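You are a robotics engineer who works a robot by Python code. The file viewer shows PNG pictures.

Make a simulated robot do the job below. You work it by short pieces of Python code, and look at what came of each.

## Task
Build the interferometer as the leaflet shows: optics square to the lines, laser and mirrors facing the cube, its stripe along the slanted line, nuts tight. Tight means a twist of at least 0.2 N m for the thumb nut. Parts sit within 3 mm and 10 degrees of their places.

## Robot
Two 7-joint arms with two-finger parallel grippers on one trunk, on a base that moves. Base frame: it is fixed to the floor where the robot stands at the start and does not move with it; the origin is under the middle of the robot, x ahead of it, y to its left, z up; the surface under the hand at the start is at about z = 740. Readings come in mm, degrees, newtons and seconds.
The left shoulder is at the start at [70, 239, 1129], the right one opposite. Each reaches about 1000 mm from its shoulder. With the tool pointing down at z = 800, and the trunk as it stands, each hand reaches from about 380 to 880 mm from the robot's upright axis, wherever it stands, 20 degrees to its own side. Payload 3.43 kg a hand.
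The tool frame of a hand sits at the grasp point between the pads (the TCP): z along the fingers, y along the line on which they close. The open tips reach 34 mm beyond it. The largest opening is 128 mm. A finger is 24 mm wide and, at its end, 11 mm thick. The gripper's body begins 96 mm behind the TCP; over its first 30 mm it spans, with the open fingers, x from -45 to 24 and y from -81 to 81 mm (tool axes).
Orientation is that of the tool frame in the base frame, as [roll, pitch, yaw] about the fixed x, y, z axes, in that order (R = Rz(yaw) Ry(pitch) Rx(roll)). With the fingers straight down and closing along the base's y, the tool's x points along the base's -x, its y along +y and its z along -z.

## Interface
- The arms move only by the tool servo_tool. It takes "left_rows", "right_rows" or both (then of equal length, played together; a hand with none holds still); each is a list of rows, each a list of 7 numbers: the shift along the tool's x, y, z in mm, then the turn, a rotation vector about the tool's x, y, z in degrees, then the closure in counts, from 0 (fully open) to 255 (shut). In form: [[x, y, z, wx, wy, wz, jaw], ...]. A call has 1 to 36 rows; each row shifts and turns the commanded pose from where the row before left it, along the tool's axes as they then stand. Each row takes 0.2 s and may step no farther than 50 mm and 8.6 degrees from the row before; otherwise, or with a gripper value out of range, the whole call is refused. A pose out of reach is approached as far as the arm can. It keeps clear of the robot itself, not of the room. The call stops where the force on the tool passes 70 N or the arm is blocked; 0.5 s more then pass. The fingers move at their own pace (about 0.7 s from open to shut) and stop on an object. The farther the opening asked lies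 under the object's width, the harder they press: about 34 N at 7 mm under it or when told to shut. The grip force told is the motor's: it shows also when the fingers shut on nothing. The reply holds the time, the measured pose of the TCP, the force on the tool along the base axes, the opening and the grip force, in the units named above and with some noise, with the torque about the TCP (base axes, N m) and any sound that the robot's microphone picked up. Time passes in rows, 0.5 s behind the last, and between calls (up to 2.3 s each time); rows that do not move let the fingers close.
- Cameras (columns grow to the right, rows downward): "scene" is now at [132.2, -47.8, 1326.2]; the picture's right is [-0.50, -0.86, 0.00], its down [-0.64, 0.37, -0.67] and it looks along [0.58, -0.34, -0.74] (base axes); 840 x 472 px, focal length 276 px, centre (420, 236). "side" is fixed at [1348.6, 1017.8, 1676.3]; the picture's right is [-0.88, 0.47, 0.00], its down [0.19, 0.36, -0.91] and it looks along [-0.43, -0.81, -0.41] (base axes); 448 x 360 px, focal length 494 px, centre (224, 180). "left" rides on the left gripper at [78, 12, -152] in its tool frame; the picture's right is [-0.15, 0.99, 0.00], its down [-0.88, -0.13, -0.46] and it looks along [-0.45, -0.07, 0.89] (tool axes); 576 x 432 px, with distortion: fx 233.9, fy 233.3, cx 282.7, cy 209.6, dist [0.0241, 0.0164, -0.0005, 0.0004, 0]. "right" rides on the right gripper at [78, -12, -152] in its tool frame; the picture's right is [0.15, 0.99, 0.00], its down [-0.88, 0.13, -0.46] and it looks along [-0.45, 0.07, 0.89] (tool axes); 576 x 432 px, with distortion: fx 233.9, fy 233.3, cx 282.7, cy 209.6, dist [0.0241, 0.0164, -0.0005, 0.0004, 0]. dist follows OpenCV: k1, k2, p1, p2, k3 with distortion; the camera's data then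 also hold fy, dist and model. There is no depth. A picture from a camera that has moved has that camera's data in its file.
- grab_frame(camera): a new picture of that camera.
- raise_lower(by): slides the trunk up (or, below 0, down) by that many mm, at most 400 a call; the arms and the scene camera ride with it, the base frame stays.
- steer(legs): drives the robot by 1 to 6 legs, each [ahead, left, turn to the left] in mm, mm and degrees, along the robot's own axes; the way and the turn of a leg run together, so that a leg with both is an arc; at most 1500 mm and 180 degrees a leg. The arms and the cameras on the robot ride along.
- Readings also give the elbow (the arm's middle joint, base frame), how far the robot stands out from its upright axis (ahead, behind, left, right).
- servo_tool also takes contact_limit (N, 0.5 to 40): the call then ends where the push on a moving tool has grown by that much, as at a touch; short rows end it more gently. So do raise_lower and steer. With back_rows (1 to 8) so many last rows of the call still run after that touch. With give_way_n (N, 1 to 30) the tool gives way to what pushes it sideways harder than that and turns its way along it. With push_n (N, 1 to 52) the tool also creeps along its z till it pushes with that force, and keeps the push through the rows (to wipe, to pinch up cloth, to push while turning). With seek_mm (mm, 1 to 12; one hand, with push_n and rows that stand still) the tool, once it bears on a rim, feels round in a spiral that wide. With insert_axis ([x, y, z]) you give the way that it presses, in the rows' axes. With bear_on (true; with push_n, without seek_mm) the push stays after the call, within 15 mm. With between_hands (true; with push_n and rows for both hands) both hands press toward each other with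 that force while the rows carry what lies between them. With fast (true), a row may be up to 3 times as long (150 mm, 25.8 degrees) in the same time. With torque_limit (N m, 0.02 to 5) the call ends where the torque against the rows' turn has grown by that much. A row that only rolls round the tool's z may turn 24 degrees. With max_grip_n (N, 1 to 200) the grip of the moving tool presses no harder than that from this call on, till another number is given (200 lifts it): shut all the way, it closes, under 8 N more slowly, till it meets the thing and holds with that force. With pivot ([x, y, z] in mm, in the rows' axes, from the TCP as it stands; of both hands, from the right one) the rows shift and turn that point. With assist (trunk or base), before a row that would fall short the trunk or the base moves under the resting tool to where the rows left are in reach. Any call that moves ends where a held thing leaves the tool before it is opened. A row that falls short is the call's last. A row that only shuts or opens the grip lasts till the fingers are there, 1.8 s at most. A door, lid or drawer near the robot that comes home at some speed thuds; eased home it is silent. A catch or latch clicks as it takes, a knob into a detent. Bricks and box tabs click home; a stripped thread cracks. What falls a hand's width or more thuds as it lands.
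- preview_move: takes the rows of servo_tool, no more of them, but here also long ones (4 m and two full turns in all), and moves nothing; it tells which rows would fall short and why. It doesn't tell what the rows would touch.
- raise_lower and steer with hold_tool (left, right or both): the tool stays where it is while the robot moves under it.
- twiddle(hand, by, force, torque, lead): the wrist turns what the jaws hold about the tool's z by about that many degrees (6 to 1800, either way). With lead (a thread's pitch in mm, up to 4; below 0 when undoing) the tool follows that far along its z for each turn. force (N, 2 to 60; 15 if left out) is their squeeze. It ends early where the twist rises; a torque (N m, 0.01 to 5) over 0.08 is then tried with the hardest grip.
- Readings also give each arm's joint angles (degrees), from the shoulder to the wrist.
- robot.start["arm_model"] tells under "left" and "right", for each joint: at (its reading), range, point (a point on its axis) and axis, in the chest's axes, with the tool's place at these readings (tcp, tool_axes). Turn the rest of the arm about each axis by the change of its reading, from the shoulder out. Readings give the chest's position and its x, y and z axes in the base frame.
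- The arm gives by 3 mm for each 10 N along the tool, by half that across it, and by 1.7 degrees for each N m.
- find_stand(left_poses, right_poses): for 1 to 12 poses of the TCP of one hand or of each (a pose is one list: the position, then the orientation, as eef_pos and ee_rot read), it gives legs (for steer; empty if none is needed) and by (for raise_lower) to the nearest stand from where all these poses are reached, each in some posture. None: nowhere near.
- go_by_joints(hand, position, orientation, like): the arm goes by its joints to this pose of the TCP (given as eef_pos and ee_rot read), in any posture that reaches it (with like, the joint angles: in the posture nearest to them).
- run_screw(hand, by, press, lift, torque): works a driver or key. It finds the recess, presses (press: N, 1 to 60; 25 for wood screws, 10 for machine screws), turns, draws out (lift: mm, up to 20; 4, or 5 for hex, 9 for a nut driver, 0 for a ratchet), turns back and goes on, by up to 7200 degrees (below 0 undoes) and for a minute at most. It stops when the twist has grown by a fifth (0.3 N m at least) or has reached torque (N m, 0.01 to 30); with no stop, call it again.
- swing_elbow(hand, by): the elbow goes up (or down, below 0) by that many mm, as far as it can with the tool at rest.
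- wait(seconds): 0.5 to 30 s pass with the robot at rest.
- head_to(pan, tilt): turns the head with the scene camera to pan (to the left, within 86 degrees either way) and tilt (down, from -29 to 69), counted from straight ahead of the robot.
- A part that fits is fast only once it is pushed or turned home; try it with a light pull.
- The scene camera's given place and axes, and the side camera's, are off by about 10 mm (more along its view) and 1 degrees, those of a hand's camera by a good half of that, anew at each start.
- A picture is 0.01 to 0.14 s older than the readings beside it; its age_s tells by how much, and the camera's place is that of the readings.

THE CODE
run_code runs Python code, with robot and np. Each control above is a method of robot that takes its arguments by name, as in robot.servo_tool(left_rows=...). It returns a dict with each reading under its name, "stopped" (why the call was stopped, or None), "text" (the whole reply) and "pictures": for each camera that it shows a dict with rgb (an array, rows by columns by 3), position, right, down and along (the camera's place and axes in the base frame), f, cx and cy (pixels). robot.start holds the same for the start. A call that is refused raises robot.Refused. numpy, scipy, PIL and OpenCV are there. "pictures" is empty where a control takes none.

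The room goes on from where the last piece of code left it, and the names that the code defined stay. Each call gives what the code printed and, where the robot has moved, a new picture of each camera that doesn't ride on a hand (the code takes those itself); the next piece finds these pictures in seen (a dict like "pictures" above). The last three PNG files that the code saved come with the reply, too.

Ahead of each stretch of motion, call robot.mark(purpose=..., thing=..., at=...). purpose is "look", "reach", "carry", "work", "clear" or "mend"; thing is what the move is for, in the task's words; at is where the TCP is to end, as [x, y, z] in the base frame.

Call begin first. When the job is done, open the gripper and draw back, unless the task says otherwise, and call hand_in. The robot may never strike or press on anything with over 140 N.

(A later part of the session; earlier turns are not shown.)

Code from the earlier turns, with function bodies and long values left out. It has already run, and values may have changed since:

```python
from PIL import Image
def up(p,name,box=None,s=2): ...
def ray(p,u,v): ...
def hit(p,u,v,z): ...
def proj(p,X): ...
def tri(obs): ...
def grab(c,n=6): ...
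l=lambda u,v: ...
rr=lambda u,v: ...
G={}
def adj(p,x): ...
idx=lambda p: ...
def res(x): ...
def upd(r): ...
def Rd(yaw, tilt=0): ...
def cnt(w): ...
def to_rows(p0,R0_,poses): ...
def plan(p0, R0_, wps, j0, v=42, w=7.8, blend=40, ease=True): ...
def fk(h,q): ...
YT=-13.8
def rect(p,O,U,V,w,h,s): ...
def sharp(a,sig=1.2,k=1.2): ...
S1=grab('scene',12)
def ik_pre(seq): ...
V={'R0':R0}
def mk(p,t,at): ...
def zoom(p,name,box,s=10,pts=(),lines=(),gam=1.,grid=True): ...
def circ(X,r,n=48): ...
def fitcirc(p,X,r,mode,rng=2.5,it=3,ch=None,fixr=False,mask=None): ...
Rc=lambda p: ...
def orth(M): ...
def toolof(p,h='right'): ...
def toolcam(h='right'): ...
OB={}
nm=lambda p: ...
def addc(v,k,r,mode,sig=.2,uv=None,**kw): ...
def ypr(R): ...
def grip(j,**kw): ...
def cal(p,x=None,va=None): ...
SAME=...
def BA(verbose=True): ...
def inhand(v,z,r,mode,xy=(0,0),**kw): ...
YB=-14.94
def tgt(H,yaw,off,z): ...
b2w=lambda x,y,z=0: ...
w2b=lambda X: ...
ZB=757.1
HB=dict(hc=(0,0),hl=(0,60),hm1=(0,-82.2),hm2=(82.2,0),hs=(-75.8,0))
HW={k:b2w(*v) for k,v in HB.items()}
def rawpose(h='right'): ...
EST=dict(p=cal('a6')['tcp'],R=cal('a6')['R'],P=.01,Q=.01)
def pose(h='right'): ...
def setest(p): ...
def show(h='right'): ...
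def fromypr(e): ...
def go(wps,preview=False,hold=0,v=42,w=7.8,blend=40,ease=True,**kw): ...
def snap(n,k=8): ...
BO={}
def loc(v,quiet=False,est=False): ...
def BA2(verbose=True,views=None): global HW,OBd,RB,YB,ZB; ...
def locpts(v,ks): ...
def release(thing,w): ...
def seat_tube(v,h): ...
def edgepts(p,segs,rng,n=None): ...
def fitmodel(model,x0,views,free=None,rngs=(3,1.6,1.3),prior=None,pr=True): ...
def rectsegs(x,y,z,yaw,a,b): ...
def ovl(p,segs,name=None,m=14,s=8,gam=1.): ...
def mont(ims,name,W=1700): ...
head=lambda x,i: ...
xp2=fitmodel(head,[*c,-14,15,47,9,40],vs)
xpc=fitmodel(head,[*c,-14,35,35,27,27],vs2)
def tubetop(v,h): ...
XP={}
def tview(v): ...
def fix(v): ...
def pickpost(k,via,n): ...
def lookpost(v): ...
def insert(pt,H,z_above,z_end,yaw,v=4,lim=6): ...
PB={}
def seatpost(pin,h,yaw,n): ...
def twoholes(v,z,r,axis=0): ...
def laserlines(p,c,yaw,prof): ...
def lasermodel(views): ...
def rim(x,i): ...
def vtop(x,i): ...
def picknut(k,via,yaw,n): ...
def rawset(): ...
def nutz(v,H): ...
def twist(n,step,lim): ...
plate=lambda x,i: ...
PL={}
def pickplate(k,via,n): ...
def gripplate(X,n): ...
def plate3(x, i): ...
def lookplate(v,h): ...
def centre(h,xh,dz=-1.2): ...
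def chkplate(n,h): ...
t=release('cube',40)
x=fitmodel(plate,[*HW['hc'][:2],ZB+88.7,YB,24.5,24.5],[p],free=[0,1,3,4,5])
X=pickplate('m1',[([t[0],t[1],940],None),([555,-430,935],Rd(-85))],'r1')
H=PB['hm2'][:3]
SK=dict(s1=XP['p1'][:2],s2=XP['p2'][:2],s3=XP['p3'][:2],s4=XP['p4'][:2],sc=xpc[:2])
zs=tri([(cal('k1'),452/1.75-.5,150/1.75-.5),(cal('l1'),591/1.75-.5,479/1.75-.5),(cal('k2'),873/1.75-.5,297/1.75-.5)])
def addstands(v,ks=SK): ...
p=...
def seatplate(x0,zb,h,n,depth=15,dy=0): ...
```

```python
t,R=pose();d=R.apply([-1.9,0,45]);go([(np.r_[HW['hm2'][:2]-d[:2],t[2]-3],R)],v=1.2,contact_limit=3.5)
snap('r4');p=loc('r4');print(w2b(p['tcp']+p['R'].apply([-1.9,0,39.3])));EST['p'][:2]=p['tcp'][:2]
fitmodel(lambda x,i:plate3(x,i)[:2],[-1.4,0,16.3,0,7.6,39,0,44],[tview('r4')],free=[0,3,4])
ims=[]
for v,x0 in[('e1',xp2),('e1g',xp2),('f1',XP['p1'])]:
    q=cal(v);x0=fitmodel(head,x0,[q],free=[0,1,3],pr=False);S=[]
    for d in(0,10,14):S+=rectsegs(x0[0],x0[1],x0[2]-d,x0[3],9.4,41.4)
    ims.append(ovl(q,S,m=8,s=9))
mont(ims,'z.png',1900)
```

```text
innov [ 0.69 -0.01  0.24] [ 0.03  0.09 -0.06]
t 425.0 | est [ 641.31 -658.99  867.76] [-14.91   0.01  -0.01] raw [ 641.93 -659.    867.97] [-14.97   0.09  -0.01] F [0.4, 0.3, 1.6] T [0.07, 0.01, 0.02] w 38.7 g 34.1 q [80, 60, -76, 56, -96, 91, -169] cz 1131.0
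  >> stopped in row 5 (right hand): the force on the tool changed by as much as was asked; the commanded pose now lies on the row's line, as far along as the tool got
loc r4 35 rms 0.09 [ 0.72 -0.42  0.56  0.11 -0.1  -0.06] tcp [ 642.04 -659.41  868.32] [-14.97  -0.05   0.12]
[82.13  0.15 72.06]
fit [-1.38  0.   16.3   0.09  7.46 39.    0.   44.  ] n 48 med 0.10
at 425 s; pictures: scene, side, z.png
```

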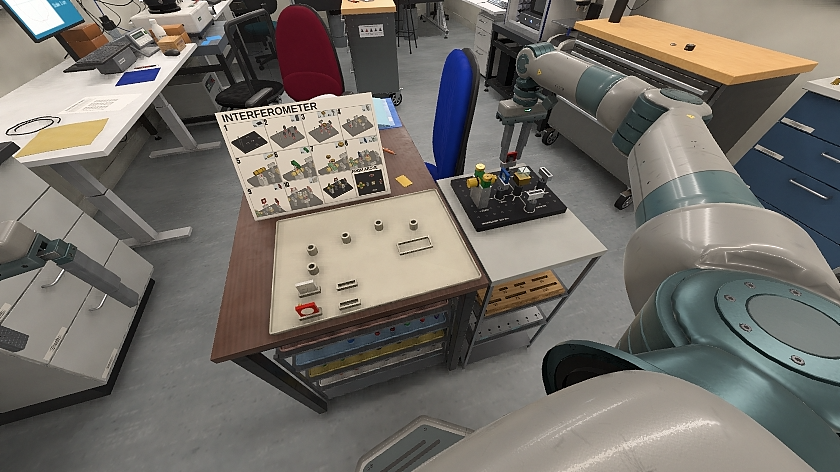

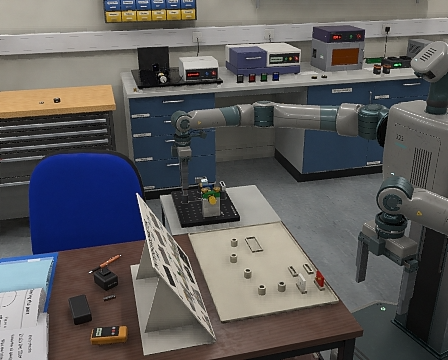

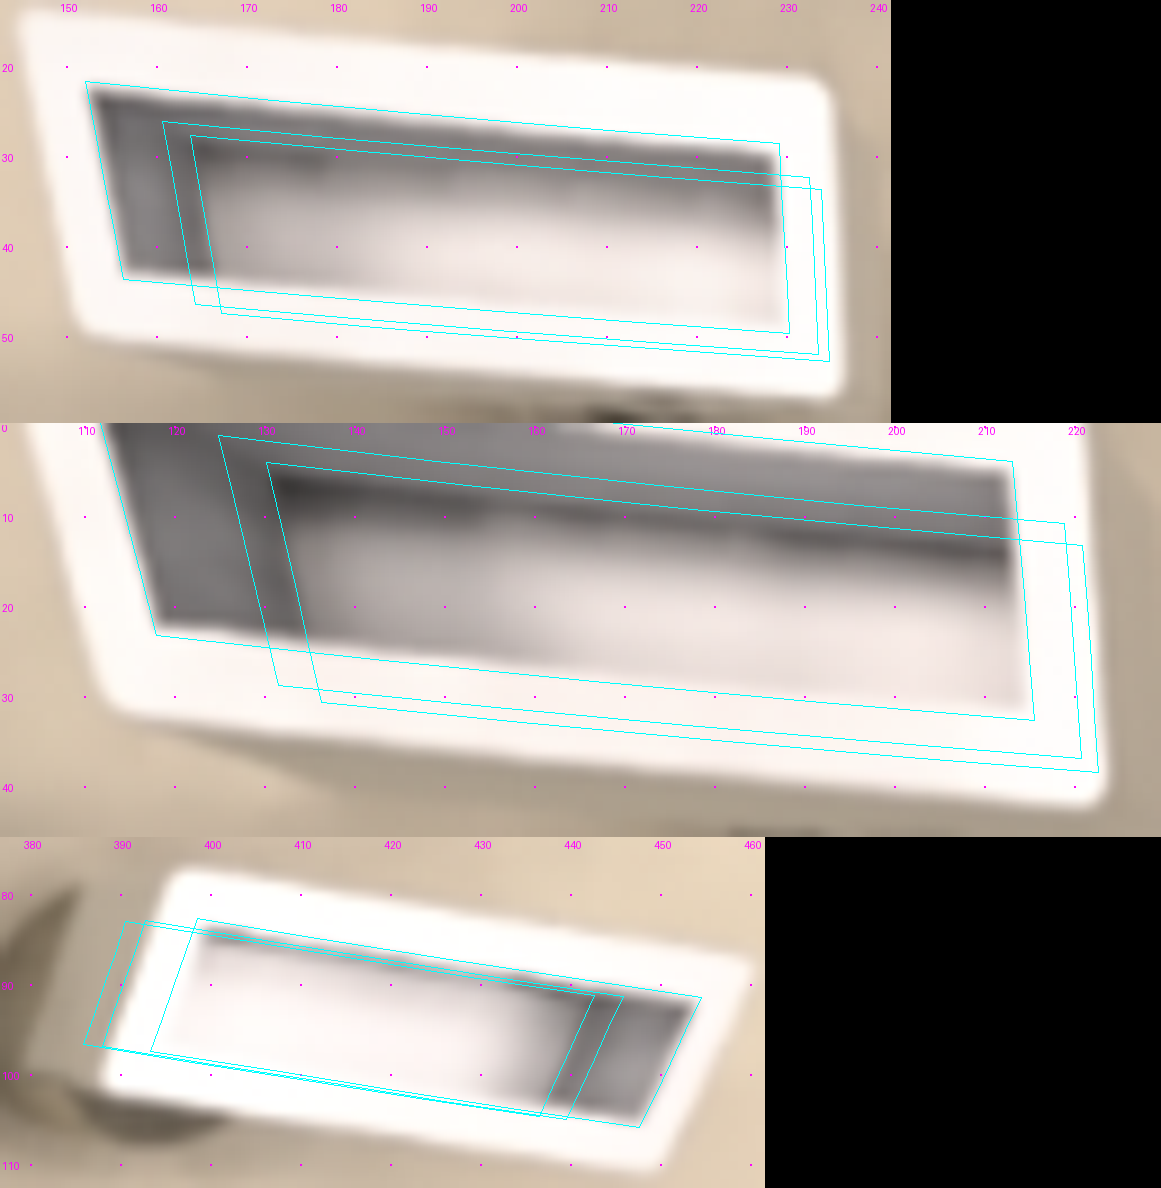

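```python
def chkplate(n,h):
    snap(n);p=loc(n,est=True);x=fitmodel(plate,[*HW[h][:2],ZB+94.7,PB[h][3],7.6,39.0],[p],free=[0,1,3]);print(h,'top at',w2b(x[:3])[:2]-HB[h],x[3]-YB);ovl(p,plate(x,0),'x.png',m=28,s=6)
t=release('mirror',54);chkplate('r5','hm2')
PL['m2']=fitmodel(plate,[*PL['m2'][:2],784.7,YT,7.6,39.2],[cal(v) for v in('r1','r1g','p1','p1g')],free=[0,1,2,3])
X=pickplate('m2',[([t[0],t[1],940],None),([600,-430,935],None)],'s1')
assert np.abs(X[:2]-PL['m2'][:2]).max()<3
gripplate(X,'s1');zg=(pose()[0][2]+rawpose()[0][2])/2
H=PB['hm1'][:3];mk('carry','mirror',[H[0],H[1],868])
go([([X[0],X[1],880],None),([520,-400,960],Rd(-60)),([H[0],H[1],960],Rd(PB['hm1'][3])),([H[0],H[1],888],None)],hold=2,blend=25)
xh=lookplate('s2','hm1');print(zg)
xh=fitmodel(lambda x,i:plate3(x,i)[:2],[xh[0],0,zg-784.7,0,7.6,39,0,44],[tview('s2')],free=[0,3,4])
```

```text
t 425.5 | est [ 642.04 -659.41  867.76] [-14.91   0.01  -0.01] raw [ 642.16 -658.52  866.72] [-14.92   0.14   0.07] F [-0.1, 0.0, 0.2] T [0.03, 0.02, 0.02] w 53.9 g 0.1 q [80, 60, -76, 56, -96, 91, -169] cz 1131.0
loc r5 36 rms 0.10 [-0.53  0.22 -0.13  0.16  0.05 -0.05] tcp [ 641.51 -659.19  867.63] [-14.96   0.1    0.13]
fit [ 642.74 -659.77  851.66  -15.06    7.6    39.  ] n 54 med 0.11
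hm2 top at [-1.24 -0.1 ] -0.08513094427600443
fit [502.89  38.9  784.01 -14.3    7.6   39.2 ] n 169 med 0.28
innov [ 3.63  2.17 -0.63] [-0.09 -0.04 -0.17]
t 431.1 | est [506.38  40.99 829.39] [-13.84  -0.01  -0.02] raw [506.52  41.08 829.37] [-13.97  -0.06  -0.08] F [-0.1, 0.0, -0.1] T [-0.04, -0.04, -0.03] w 56.7 g 0.1 q [77, 12, -85, 106, -101, 95, -72] cz 1130.5
fit [502.59  39.02 784.7  -14.3    7.9   39.8 ] n 42 med 0.19
innov [ 0.31 -1.47 -0.37] [-0.16 -0.08 -0.26]
t 432.2 | est [502.75  38.28 800.81] [-13.85  -0.02  -0.03] raw [502.9   37.55 800.63] [-14.06  -0.12  -0.14] F [0.0, -0.2, 0.0] T [0.0, 0.0, -0.01] w 56.7 g 0.1 q [75, 12, -86, 106, -104, 93, -73] cz 1130.6
t 433.2 | est [502.75  38.28 800.81] [-13.85  -0.02  -0.03] raw [502.9   37.89 802.  ] [-14.16  -0.04  -0.29] F [0.5, 0.1, 0.2] T [-0.01, -0.01, 0.0] w 38.9 g 34.2 q [75, 12, -86, 105, -104, 94, -73] cz 1130.5
innov [-1.43 -0.01 -0.1 ] [0.02 0.22 0.13]
t 439.4 | est [ 542.82 -717.03  887.94] [-104.89   -0.01   -0.05] raw [ 542.32 -717.04  887.9 ] [-104.79   -0.03   -0.21] F [0.3, 0.7, -0.2] T [-0.02, -0.04, -0.04] w 38.9 g 34.1 q [81, 75, -79, 69, -93, 91, -81] cz 1131.2
loc s2 25 rms 0.08 [ 0.35  0.52 -0.37 -0.03  0.05  0.15] tcp [ 543.17 -716.51  887.57] [-104.73   -0.05   -0.09]
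fit [ 0.48  0.65 16.3  -1.06  8.   40.    0.   44.  ] n 79 med 0.23
fit [ 0.37  0.66 16.3  -0.21  8.   40.    0.56 44.  ] n 78 med 0.22
fit [ 543.65 -717.65  821.9  -104.92   16.25   47.96    8.17   40.09] n 46 med 0.10
slot shift [-0.63  0.07  0.  ]
801.4055172814624
fit [ 0.32  0.   16.71 -0.16  7.44 39.    0.   44.  ] n 48 med 0.02
at 439 s; pictures: scene, side, x.png, y.png, z.png
```

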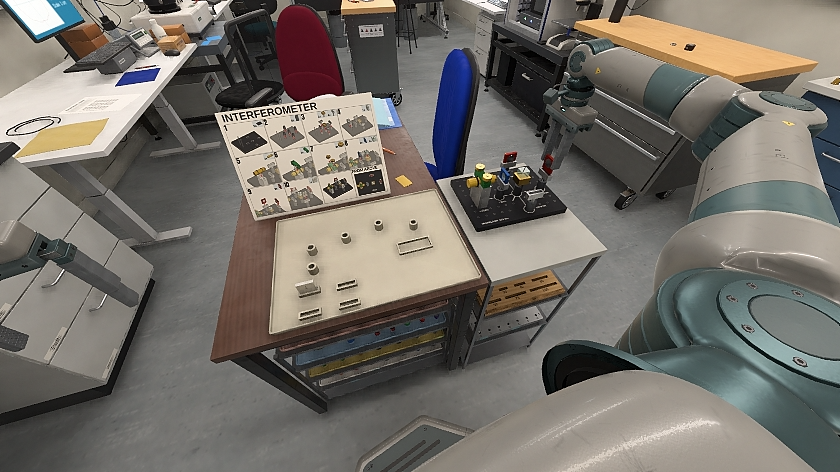

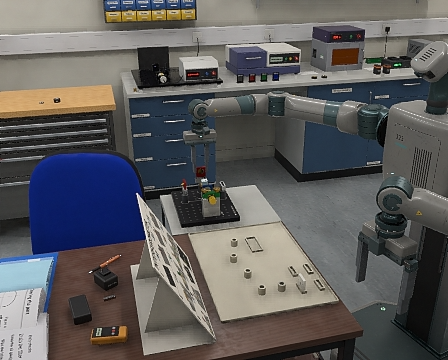

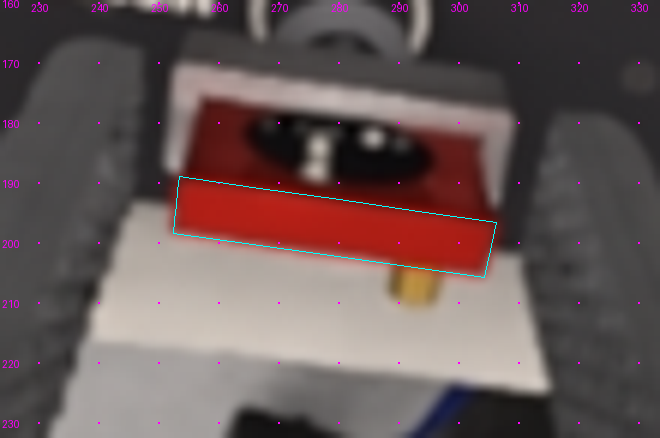

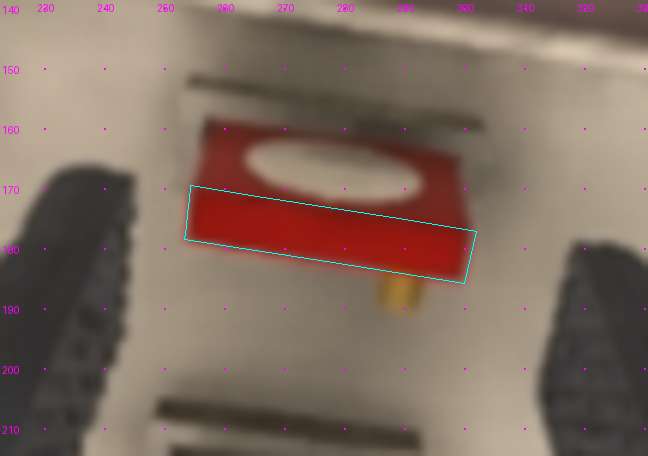

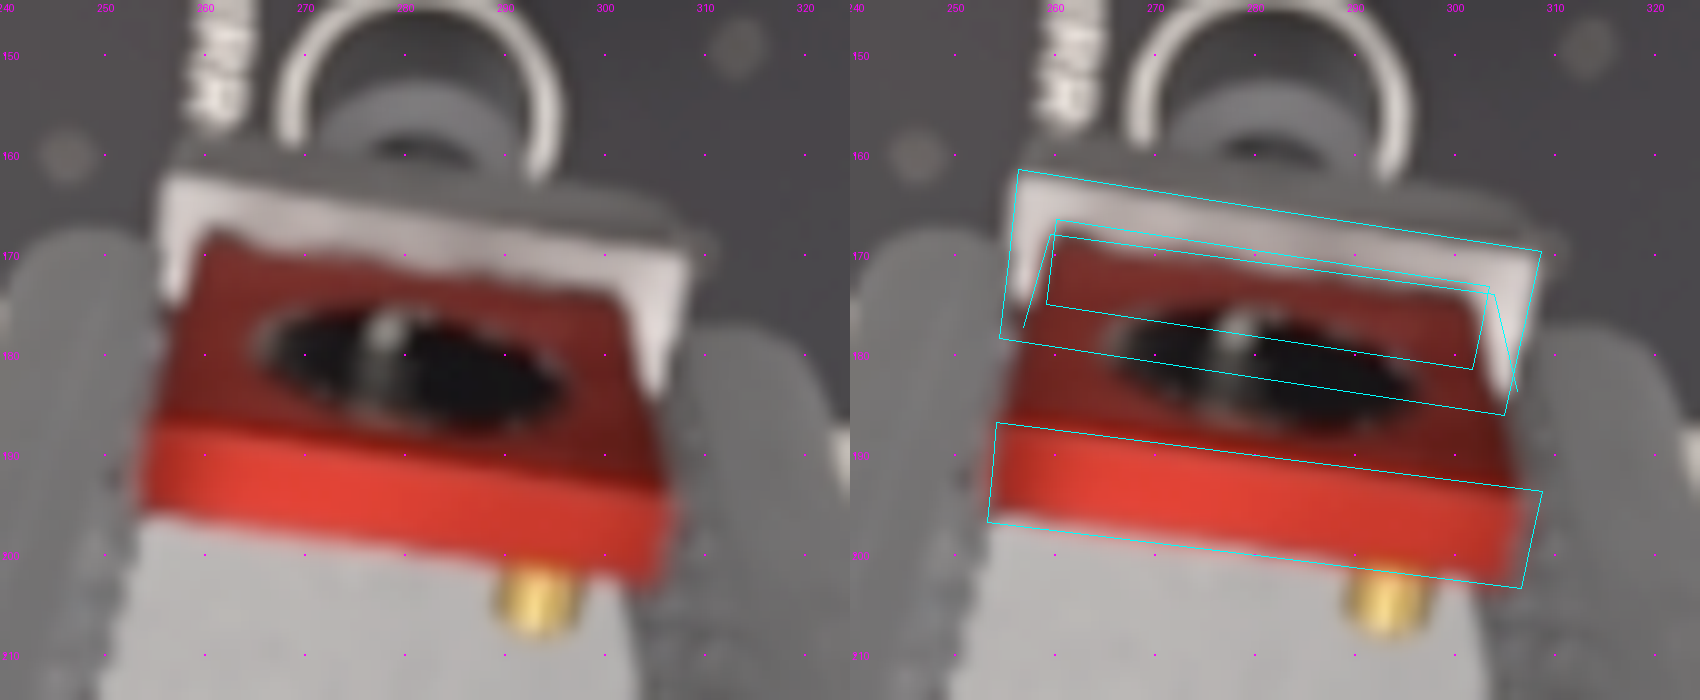

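```python
PB['hm1'][:2]=[543.67,-717.55]
def seatplate(x0,zb,h,n,dy=0):
    H=PB[h][:3];R=Rd(PB[h][3]+dy);d=R.apply([x0,0,zb]);E=np.r_[(HW[h][:2]*2+H[:2])/3,H[2]-16.5]
    r=go([(H+[0,0,2.5]-d,R),(H+[0,0,-5]-d,R),(E-d,R)],v=2.2,blend=1,contact_limit=3.5)
    if not r['stopped']:EST['p'][2]=(E-d)[2]
    snap(n);p=loc(n);BO.pop(n,None);tc=tview(n);fitmodel(lambda x,i:plate3(x,i)[:2],[x0,0,zb-44,0,7.6,39,0,44],[tc],free=[0,3,4])
    b=p['tcp']+p['R'].apply([x0,0,zb]);print('bottom rel slot',p['R'].inv().apply(b-H),'centre',w2b(b)+[0,0,22]-[*HB[h],0])
    EST['p'][:2]=p['tcp'][:2]
    mont([zoom(tc,None,(240,145,325,215),9,gam=.7),zoom(grab('scene',6),None,(460,130,570,220),8)],'z.png',1900);return (H-b)[2]
dep=seatplate(.3,60.7,'hm1','s3');assert 13<dep<16
t=release('mirror',54);chkplate('s5','hm1')
X=pickplate('scr',[([t[0],t[1],940],None),([550,-430,935],Rd(-70))],'t1')
assert np.abs(X[:2]-PL['scr'][:2]).max()<3
gripplate(X,'t1');zg=(pose()[0][2]+rawpose()[0][2])/2
H=PB['hs'][:3];mk('carry','screen',[H[0],H[1],868])
go([([X[0],X[1],880],None),([495,-450,925],None),([H[0],H[1],925],Rd(PB['hs'][3])),([H[0],H[1],888],None)],hold=2,blend=25)
xh=lookplate('t2','hs');print(zg)
xh=fitmodel(lambda x,i:plate3(x,i)[:2],[xh[0],0,zg-784.7,0,7.6,39,0,44],[tview('t2')],free=[0,3,4])
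```

```text
innov [-0.74 -1.12  0.9 ] [ 0.17  0.22 -0.32]
t 442.0 | est [ 543.27 -718.38  866.2 ] [-104.97    0.02   -0.04] raw [ 542.61 -719.37  867.  ] [-105.24    0.11   -0.25] F [0.7, -0.3, 3.3] T [0.01, -0.02, -0.01] w 38.9 g 34.0 q [79, 75, -79, 68, -92, 89, -81] cz 1131.3
loc s3 23 rms 0.09 [ 0.1  -0.64  2.03  0.06  0.03 -0.24] tcp [ 543.38 -719.02  868.13] [-105.22    0.06   -0.09]
fit [ 0.3   0.   16.7  -0.12  7.39 39.    0.   44.  ] n 48 med 0.00
bottom rel slot [-1.14  0.03 14.47] centre [ 0.19 -0.44 72.47]
t 442.6 | est [ 543.38 -719.02  866.1 ] [-104.97    0.02   -0.04] raw [ 542.83 -720.23  866.6 ] [-105.27    0.03   -0.33] F [0.2, -0.2, 0.6] T [-0.02, 0.03, 0.02] w 53.7 g 0.1 q [79, 75, -79, 68, -92, 89, -81] cz 1131.2
loc s5 22 rms 0.10 [ 0.29 -0.28  0.04  0.04  0.16 -0.26] tcp [ 543.67 -719.3   866.14] [-105.23    0.02   -0.21]
fit [ 542.95 -717.39  851.66 -105.18    7.6    39.  ] n 54 med 0.11
hm1 top at [-0.56  0.65] -90.20597856376533
innov [ 1.01 -0.84  1.14] [ 0.24 -0.12 -0.13]
t 448.4 | est [561.91  24.54 830.67] [-13.83  -0.01   0.06] raw [562.33  24.2  831.14] [-13.93  -0.06   0.26] F [0.1, -0.3, 0.7] T [-0.02, 0.0, 0.02] w 56.6 g 0.0 q [80, 13, -86, 97, -99, 92, -82] cz 1131.5
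fit [558.44  25.33 784.7  -13.89   7.9   39.8 ] n 51 med 0.21
innov [ 1.45  0.89 -0.22] [ 0.14  0.01 -0.08]
t 449.6 | est [559.01  25.68 800.91] [-13.81   0.01   0.03] raw [559.9   26.22 800.78] [-13.88   0.04   0.14] F [0.1, 0.7, 0.5] T [0.02, 0.04, -0.01] w 56.6 g 0.1 q [77, 13, -87, 97, -102, 90, -82] cz 1131.5
t 450.8 | est [559.01  25.68 800.91] [-13.81   0.01   0.03] raw [561.55  26.25 803.31] [-13.91   0.08   0.08] F [0.1, -0.3, 0.5] T [0.02, -0.02, -0.01] w 39.0 g 33.7 q [77, 13, -87, 97, -102, 90, -82] cz 1131.5
innov [-3.04  0.44 -0.25] [ 0.07  0.18 -0.18]
t 456.4 | est [ 489.75 -618.53  887.84] [-15.2    0.05   0.  ] raw [ 488.65 -618.37  887.75] [-15.33   0.19   0.02] F [0.8, -2.0, -0.6] T [0.02, 0.03, 0.01] w 39.0 g 33.9 q [78, 83, -77, 96, -91, 90, -151] cz 1130.7
loc t2 14 rms 0.10 [-1.04 -0.01  0.71  0.13 -0.01 -0.04] tcp [ 488.71 -618.53  888.55] [-15.24   0.07   0.13]
fit [-0.59 -0.59 16.3  -0.59  8.   40.    0.   44.  ] n 78 med 0.27
fit [-0.47 -0.54 16.3  -0.59  8.   40.   -0.76 44.  ] n 76 med 0.19
fit [ 492.04 -618.88  821.69  -15.15   16.36   48.25    8.36   40.3 ] n 45 med 0.24
slot shift [-0.36  0.02 -0.  ]
802.1099336410532
fit [-0.96  0.   17.41 -0.75  8.03 39.    0.   44.  ] n 44 med 0.16
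at 456 s; pictures: scene, side, x.png, y.png, z.png
```

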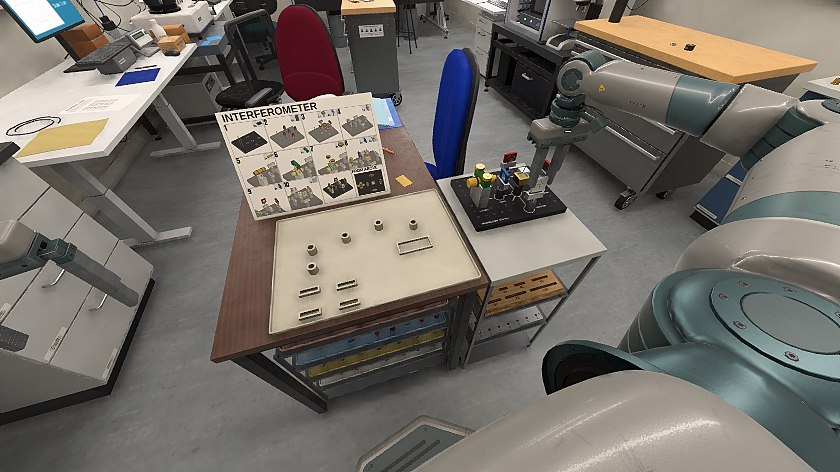

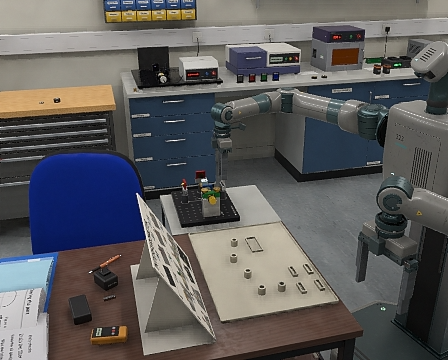

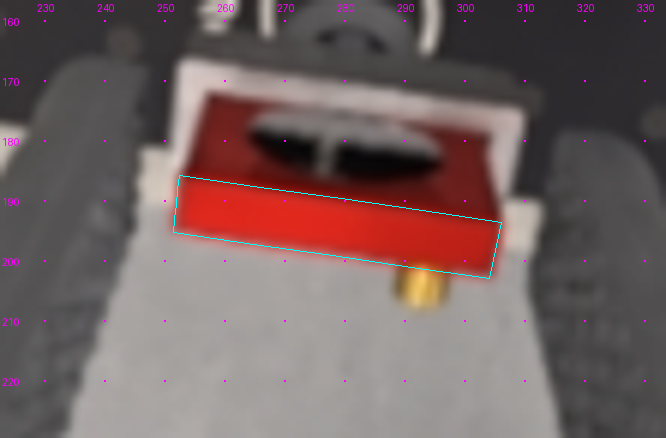

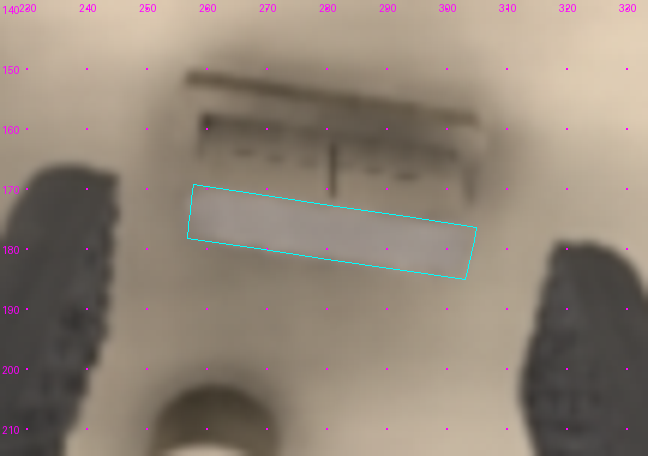

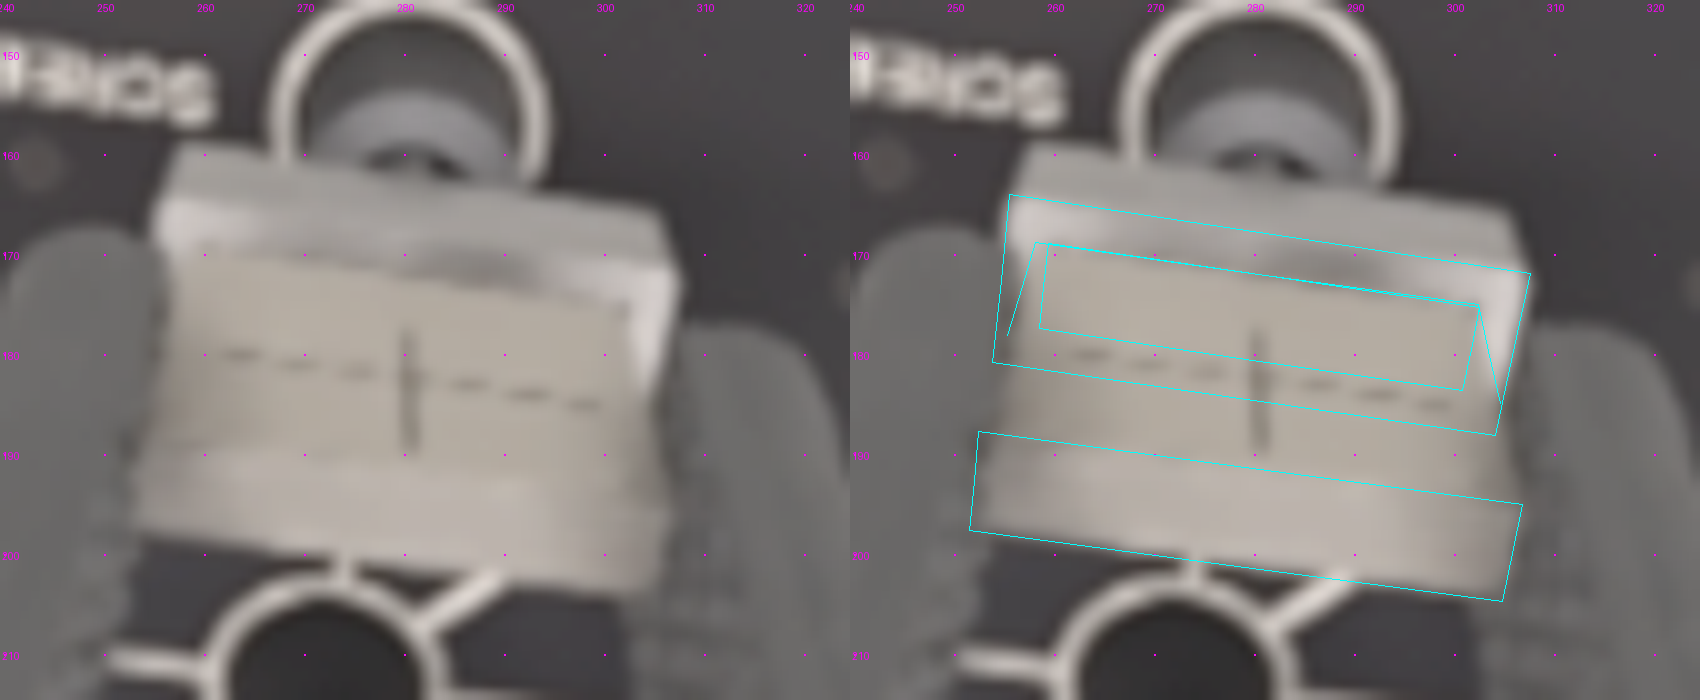

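```python
PB['hs'][:2]=[491.9,-618.85]
dep=seatplate(-.75,60.8,'hs','t3',dy=-.2);assert 13<dep<16
t=release('screen',54);chkplate('t5','hs')
```

```text
innov [ 0.29 -0.19  0.01] [0.12 0.1  0.18]
t 459.6 | est [ 490.91 -618.85  868.44] [-15.32   0.02   0.01] raw [ 491.17 -619.02  868.45] [-15.17   0.13   0.09] F [0.0, 1.0, 1.8] T [0.04, -0.03, -0.01] w 39.0 g 33.9 q [76, 83, -78, 96, -91, 88, -151] cz 1130.6
  >> stopped in row 13 (right hand): the force on the tool changed by as much as was asked; the commanded pose now lies on the row's line, as far along as the tool got
loc t3 15 rms 0.10 [ 0.31  0.59  0.27  0.16 -0.01  0.07] tcp [ 491.21 -618.26  868.7 ] [-15.25   0.06   0.17]
fit [-0.78  0.   16.8  -1.14  7.91 39.    0.   44.  ] n 46 med 0.15
bottom rel slot [ 0.12  0.53 13.79] centre [ 0.35  1.04 72.94]
t 460.2 | est [ 491.21 -618.26  868.44] [-15.32   0.02   0.01] raw [ 492.66 -617.3   866.8 ] [-15.29  -0.3   -0.04] F [0.8, -0.2, -0.4] T [0.0, 0.01, 0.04] w 54.1 g 0.0 q [76, 83, -78, 96, -92, 87, -151] cz 1130.7
loc t5 14 rms 0.10 [ 0.03 -0.05 -0.1   0.   -0.26  0.1 ] tcp [ 491.25 -618.31  868.34] [-15.23  -0.22   0.09]
fit [ 491.92 -619.94  851.66  -15.      7.6    39.  ] n 47 med 0.13
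hs top at [ 0.77 -0.58] -0.03402421384574872
at 460 s; pictures: scene, side, z.png, x.png
```

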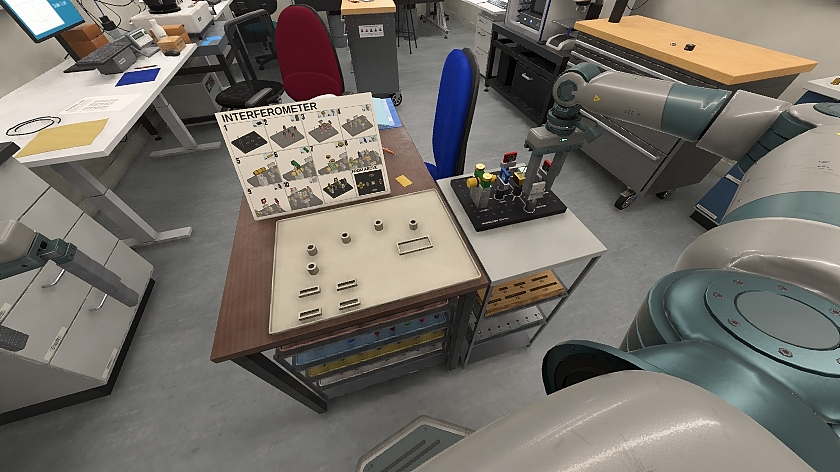

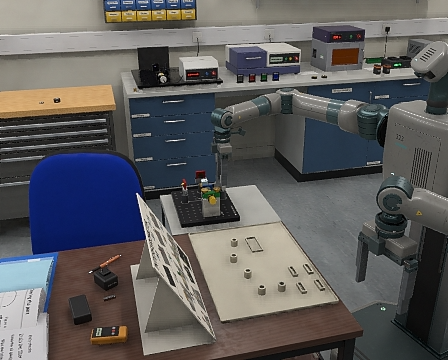

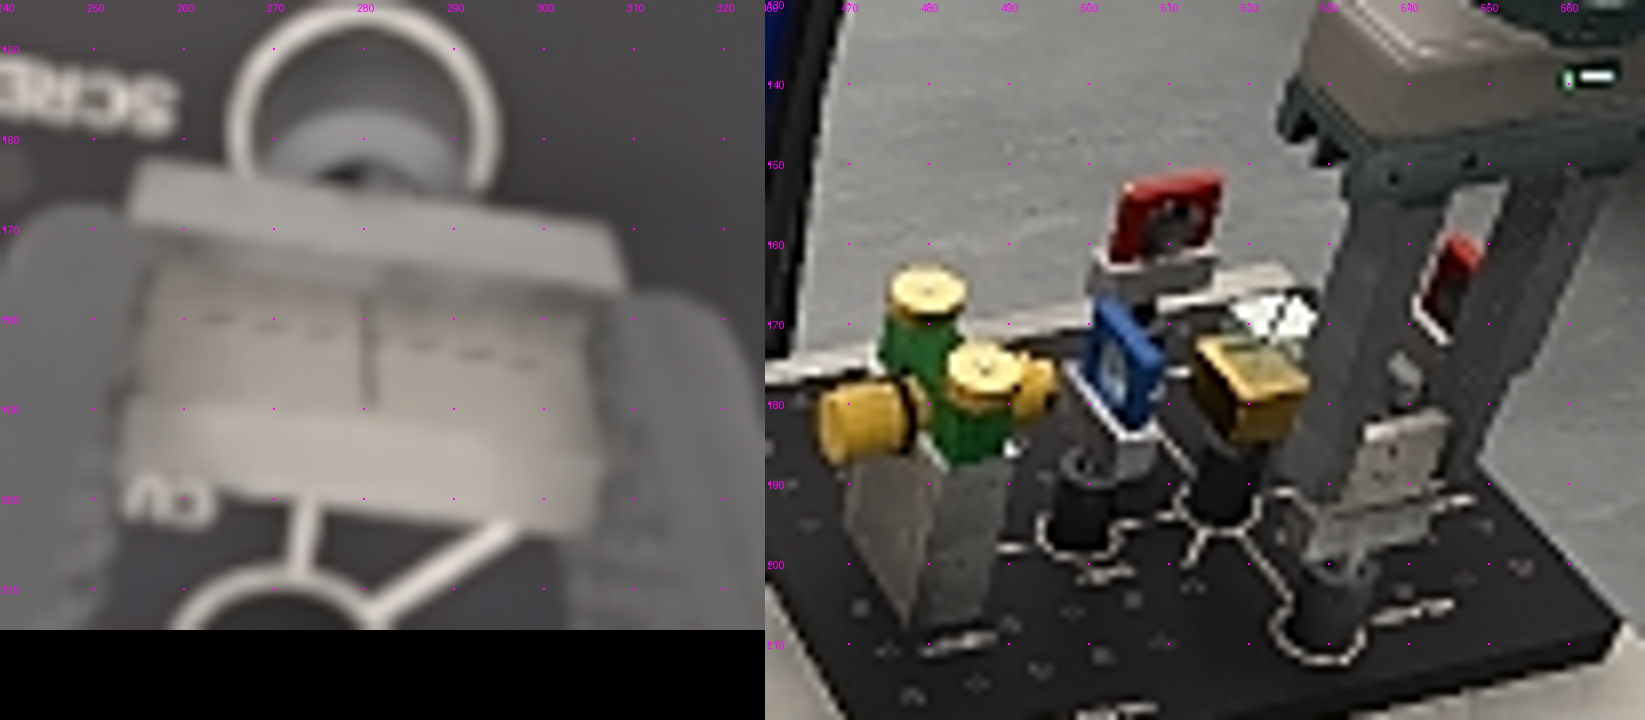

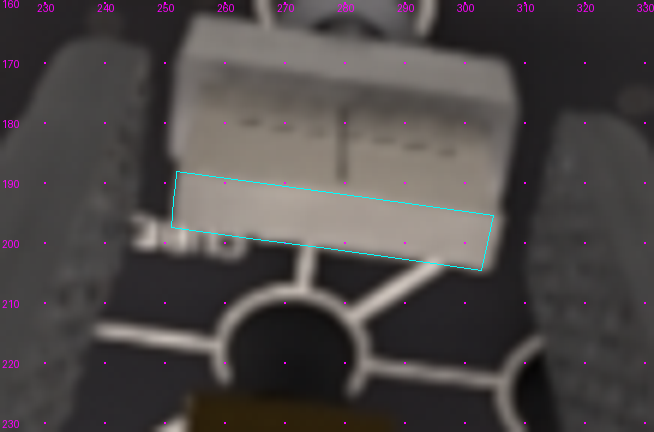

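```python
t,R=pose();E=b2w(40,15,0);E[2]=1020
mk('clear','interferometer',E)
go([([t[0],t[1],935],None),(E,Rd(-22),0)],hold=2,blend=25)
p=fix('u1');up(p,'r.png',(120,40,460,260),5)
ims=[]
for h,vs in dict(hl=['u1','p5','t2','t5'],hm2=['u1','r5','s2','s5'],hm1=['u1','s5'],hs=['u1','t5']).items():
    x=fitmodel(plate,[*HW[h][:2],ZB+94.7,PB[h][3],7.6,39.0],[cal(v) for v in vs],free=[0,1,2,3],rngs=(2.2,1.5,1.2));print(h,'top off',w2b(x[:3])-[*HB[h],0],x[3]-YB);ims.append(ovl(p,plate(x,0),m=12,s=6))
x=fitmodel(plate,[*HW['hc'][:2],ZB+88.7,YB,24.5,24.5],[cal(v) for v in('u1','q4','r2','s2','t2')]);print('cube',w2b(x[:3]),x[3]-YB);ims.append(ovl(p,plate(x,0),m=18,s=6))
vs=[cal(v) for v in('u1','l4','o2','m3')]
x=fitmodel(lasermodel(vs),[*b2w(.8,130,76),YB,12.6,17.8],vs,free=[0,1,2,3]);print('laser',w2b(x[:3]),x[3]-YB)
mont(ims,'z.png',1900)
S9=grab('scene',8);mont([Image.fromarray(a['rgb']).crop((200,80,620,370)).resize((840,580),Image.LANCZOS) for a in(S1,S9)],'s.png')
```

```text
innov [-1.03 -0.15 -0.28] [ 0.07 -0.26 -0.3 ]
t 462.5 | est [ 606.61 -634.67 1019.88] [-22.05  -0.04   0.03] raw [ 606.04 -634.76 1019.72] [-22.3   -0.21   0.16] F [0.8, 0.9, 0.5] T [-0.01, -0.05, -0.02] w 127.9 g 0.1 q [91, 64, -70, 67, -97, 109, -155] cz 1130.7
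loc u1 18 rms 0.10 [ 0.04  0.11  0.37  0.03 -0.11 -0.21] tcp [ 606.65 -634.56 1020.24] [-22.27  -0.13   0.09]
fit [ 581.09 -580.82  851.55 -105.12    7.6    39.  ] n 119 med 0.22
hl top off [ 1.01  0.25 94.58] -90.15156020794417
fit [ 642.01 -659.75  853.21  -15.09    7.6    39.  ] n 191 med 0.13
hm2 top off [-1.95 -0.26 96.25] -0.12100200266172934
fit [ 543.18 -716.69  853.33 -105.06    7.6    39.  ] n 92 med 0.11
hm1 top off [-0.51  1.4  96.36] -90.08449266304407
fit [ 491.59 -619.86  852.39  -15.2     7.6    39.  ] n 87 med 0.22
hs top off [ 0.43 -0.59 95.43] -0.22798353892111756
fit [ 564.2  -638.58  845.83  -15.57   24.58   24.62] n 286 med 0.28
cube [-0.38  0.08 88.87] -0.5986313436602693
fit [ 598.69 -513.45  835.02  -14.41   12.6    17.8 ] n 229 med 0.27
laser [  0.61 129.88  78.05] 0.5580340905854975
at 463 s; pictures: scene, side, r.png, z.png, s.png
```

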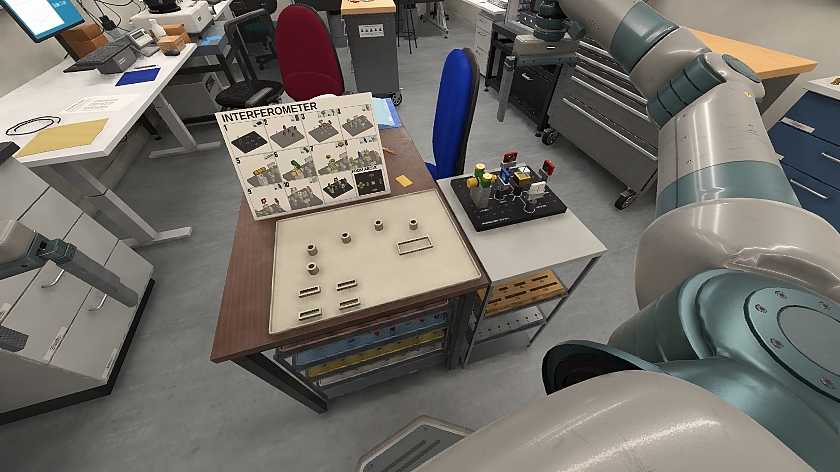

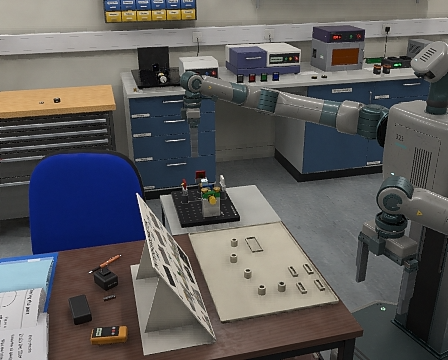

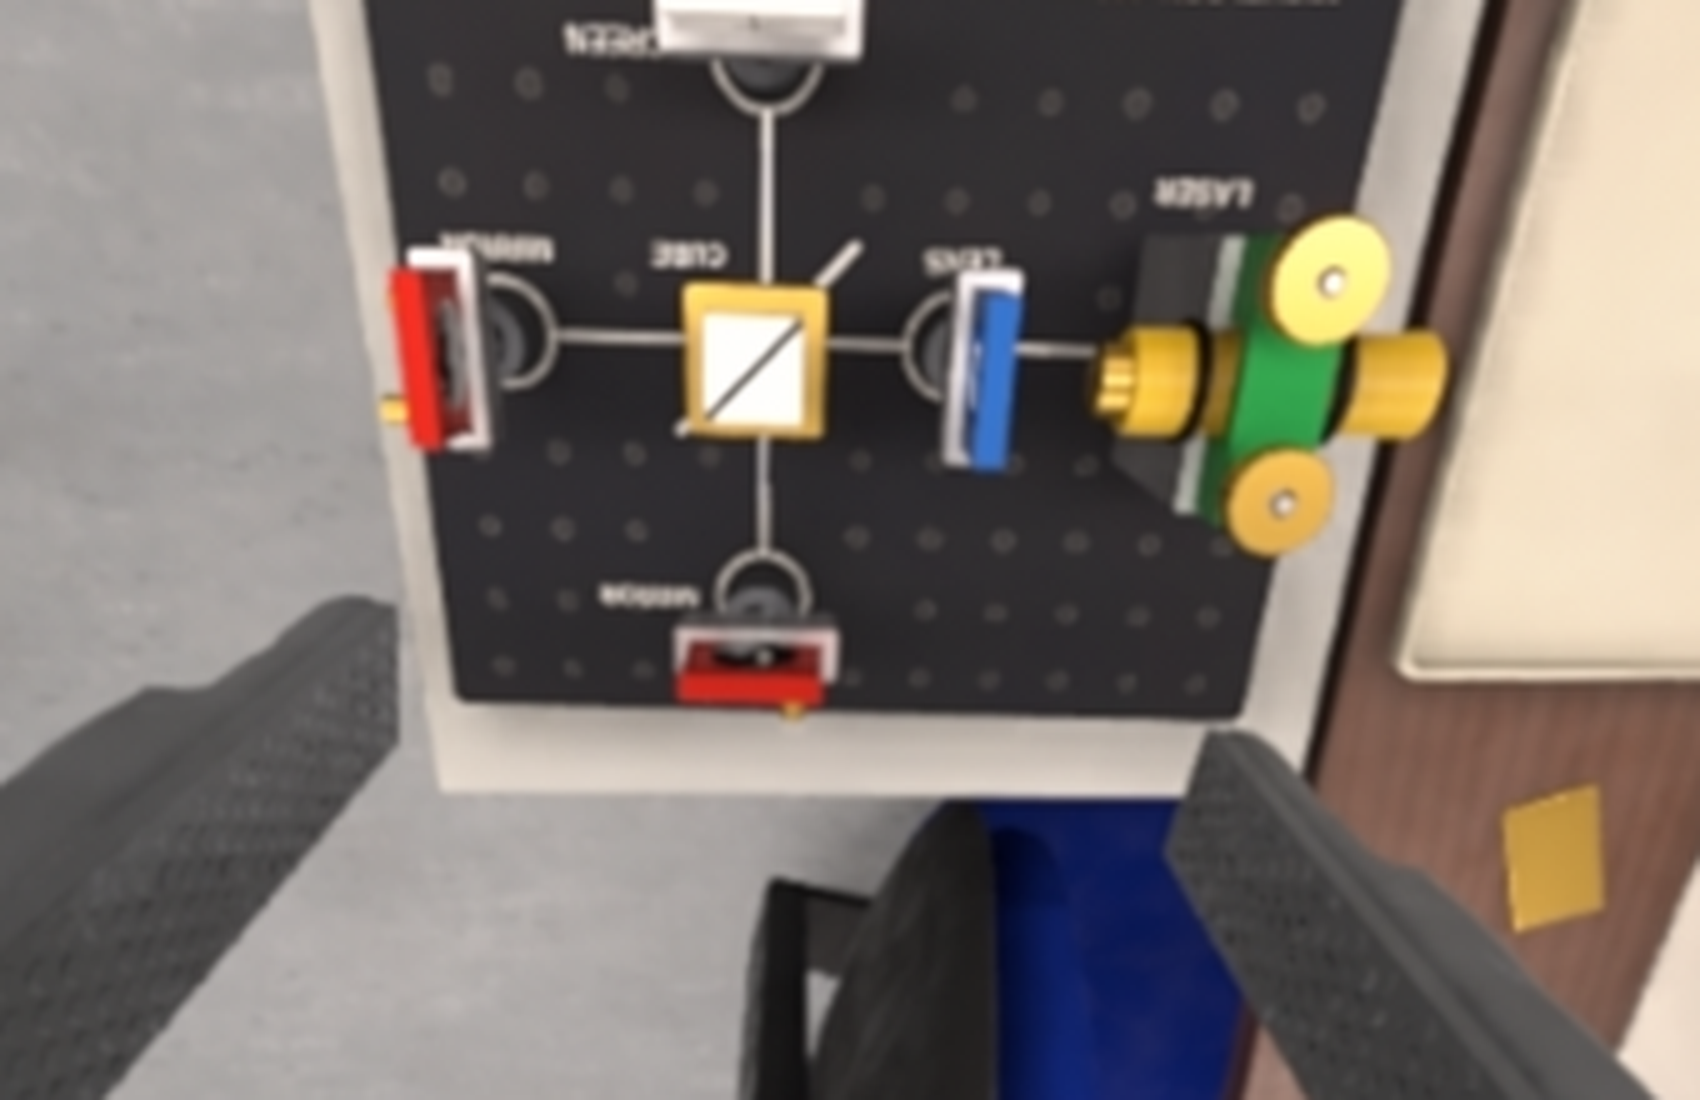

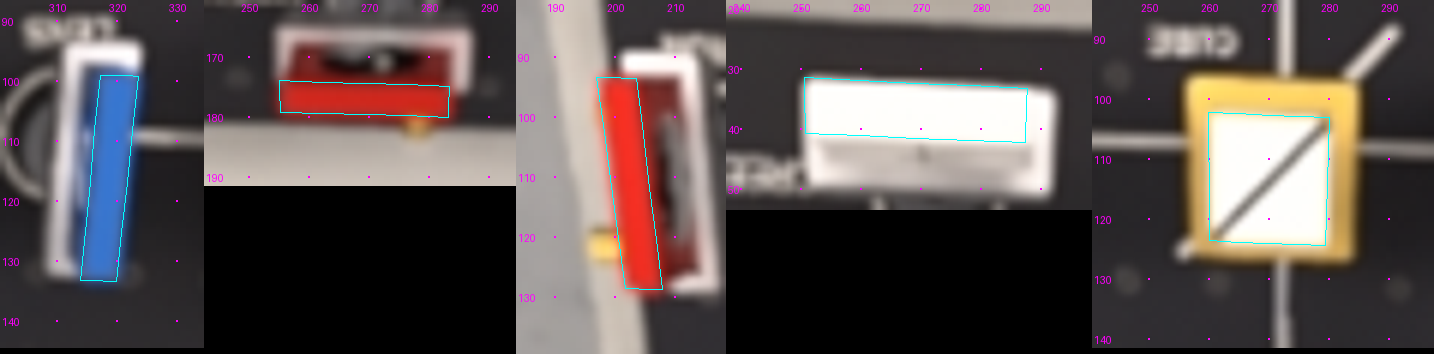

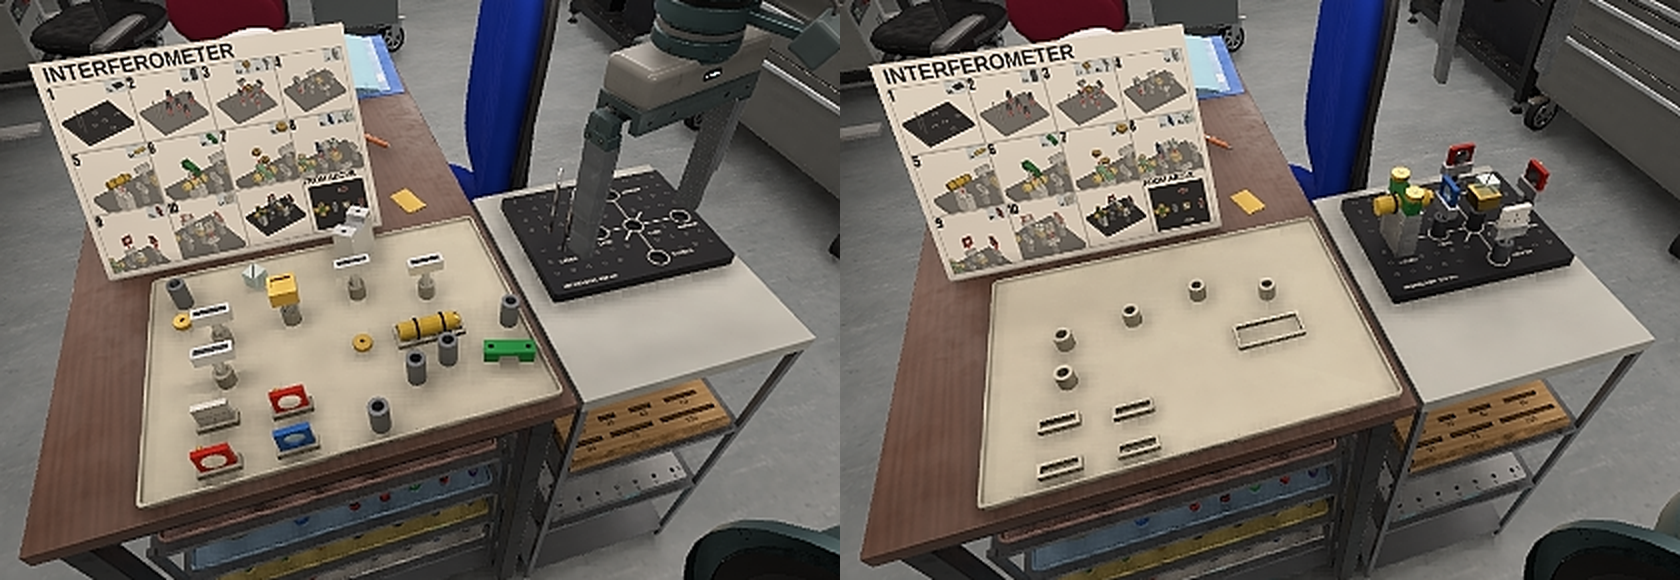

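Request:
hand_in()

```text
Handed in.
```

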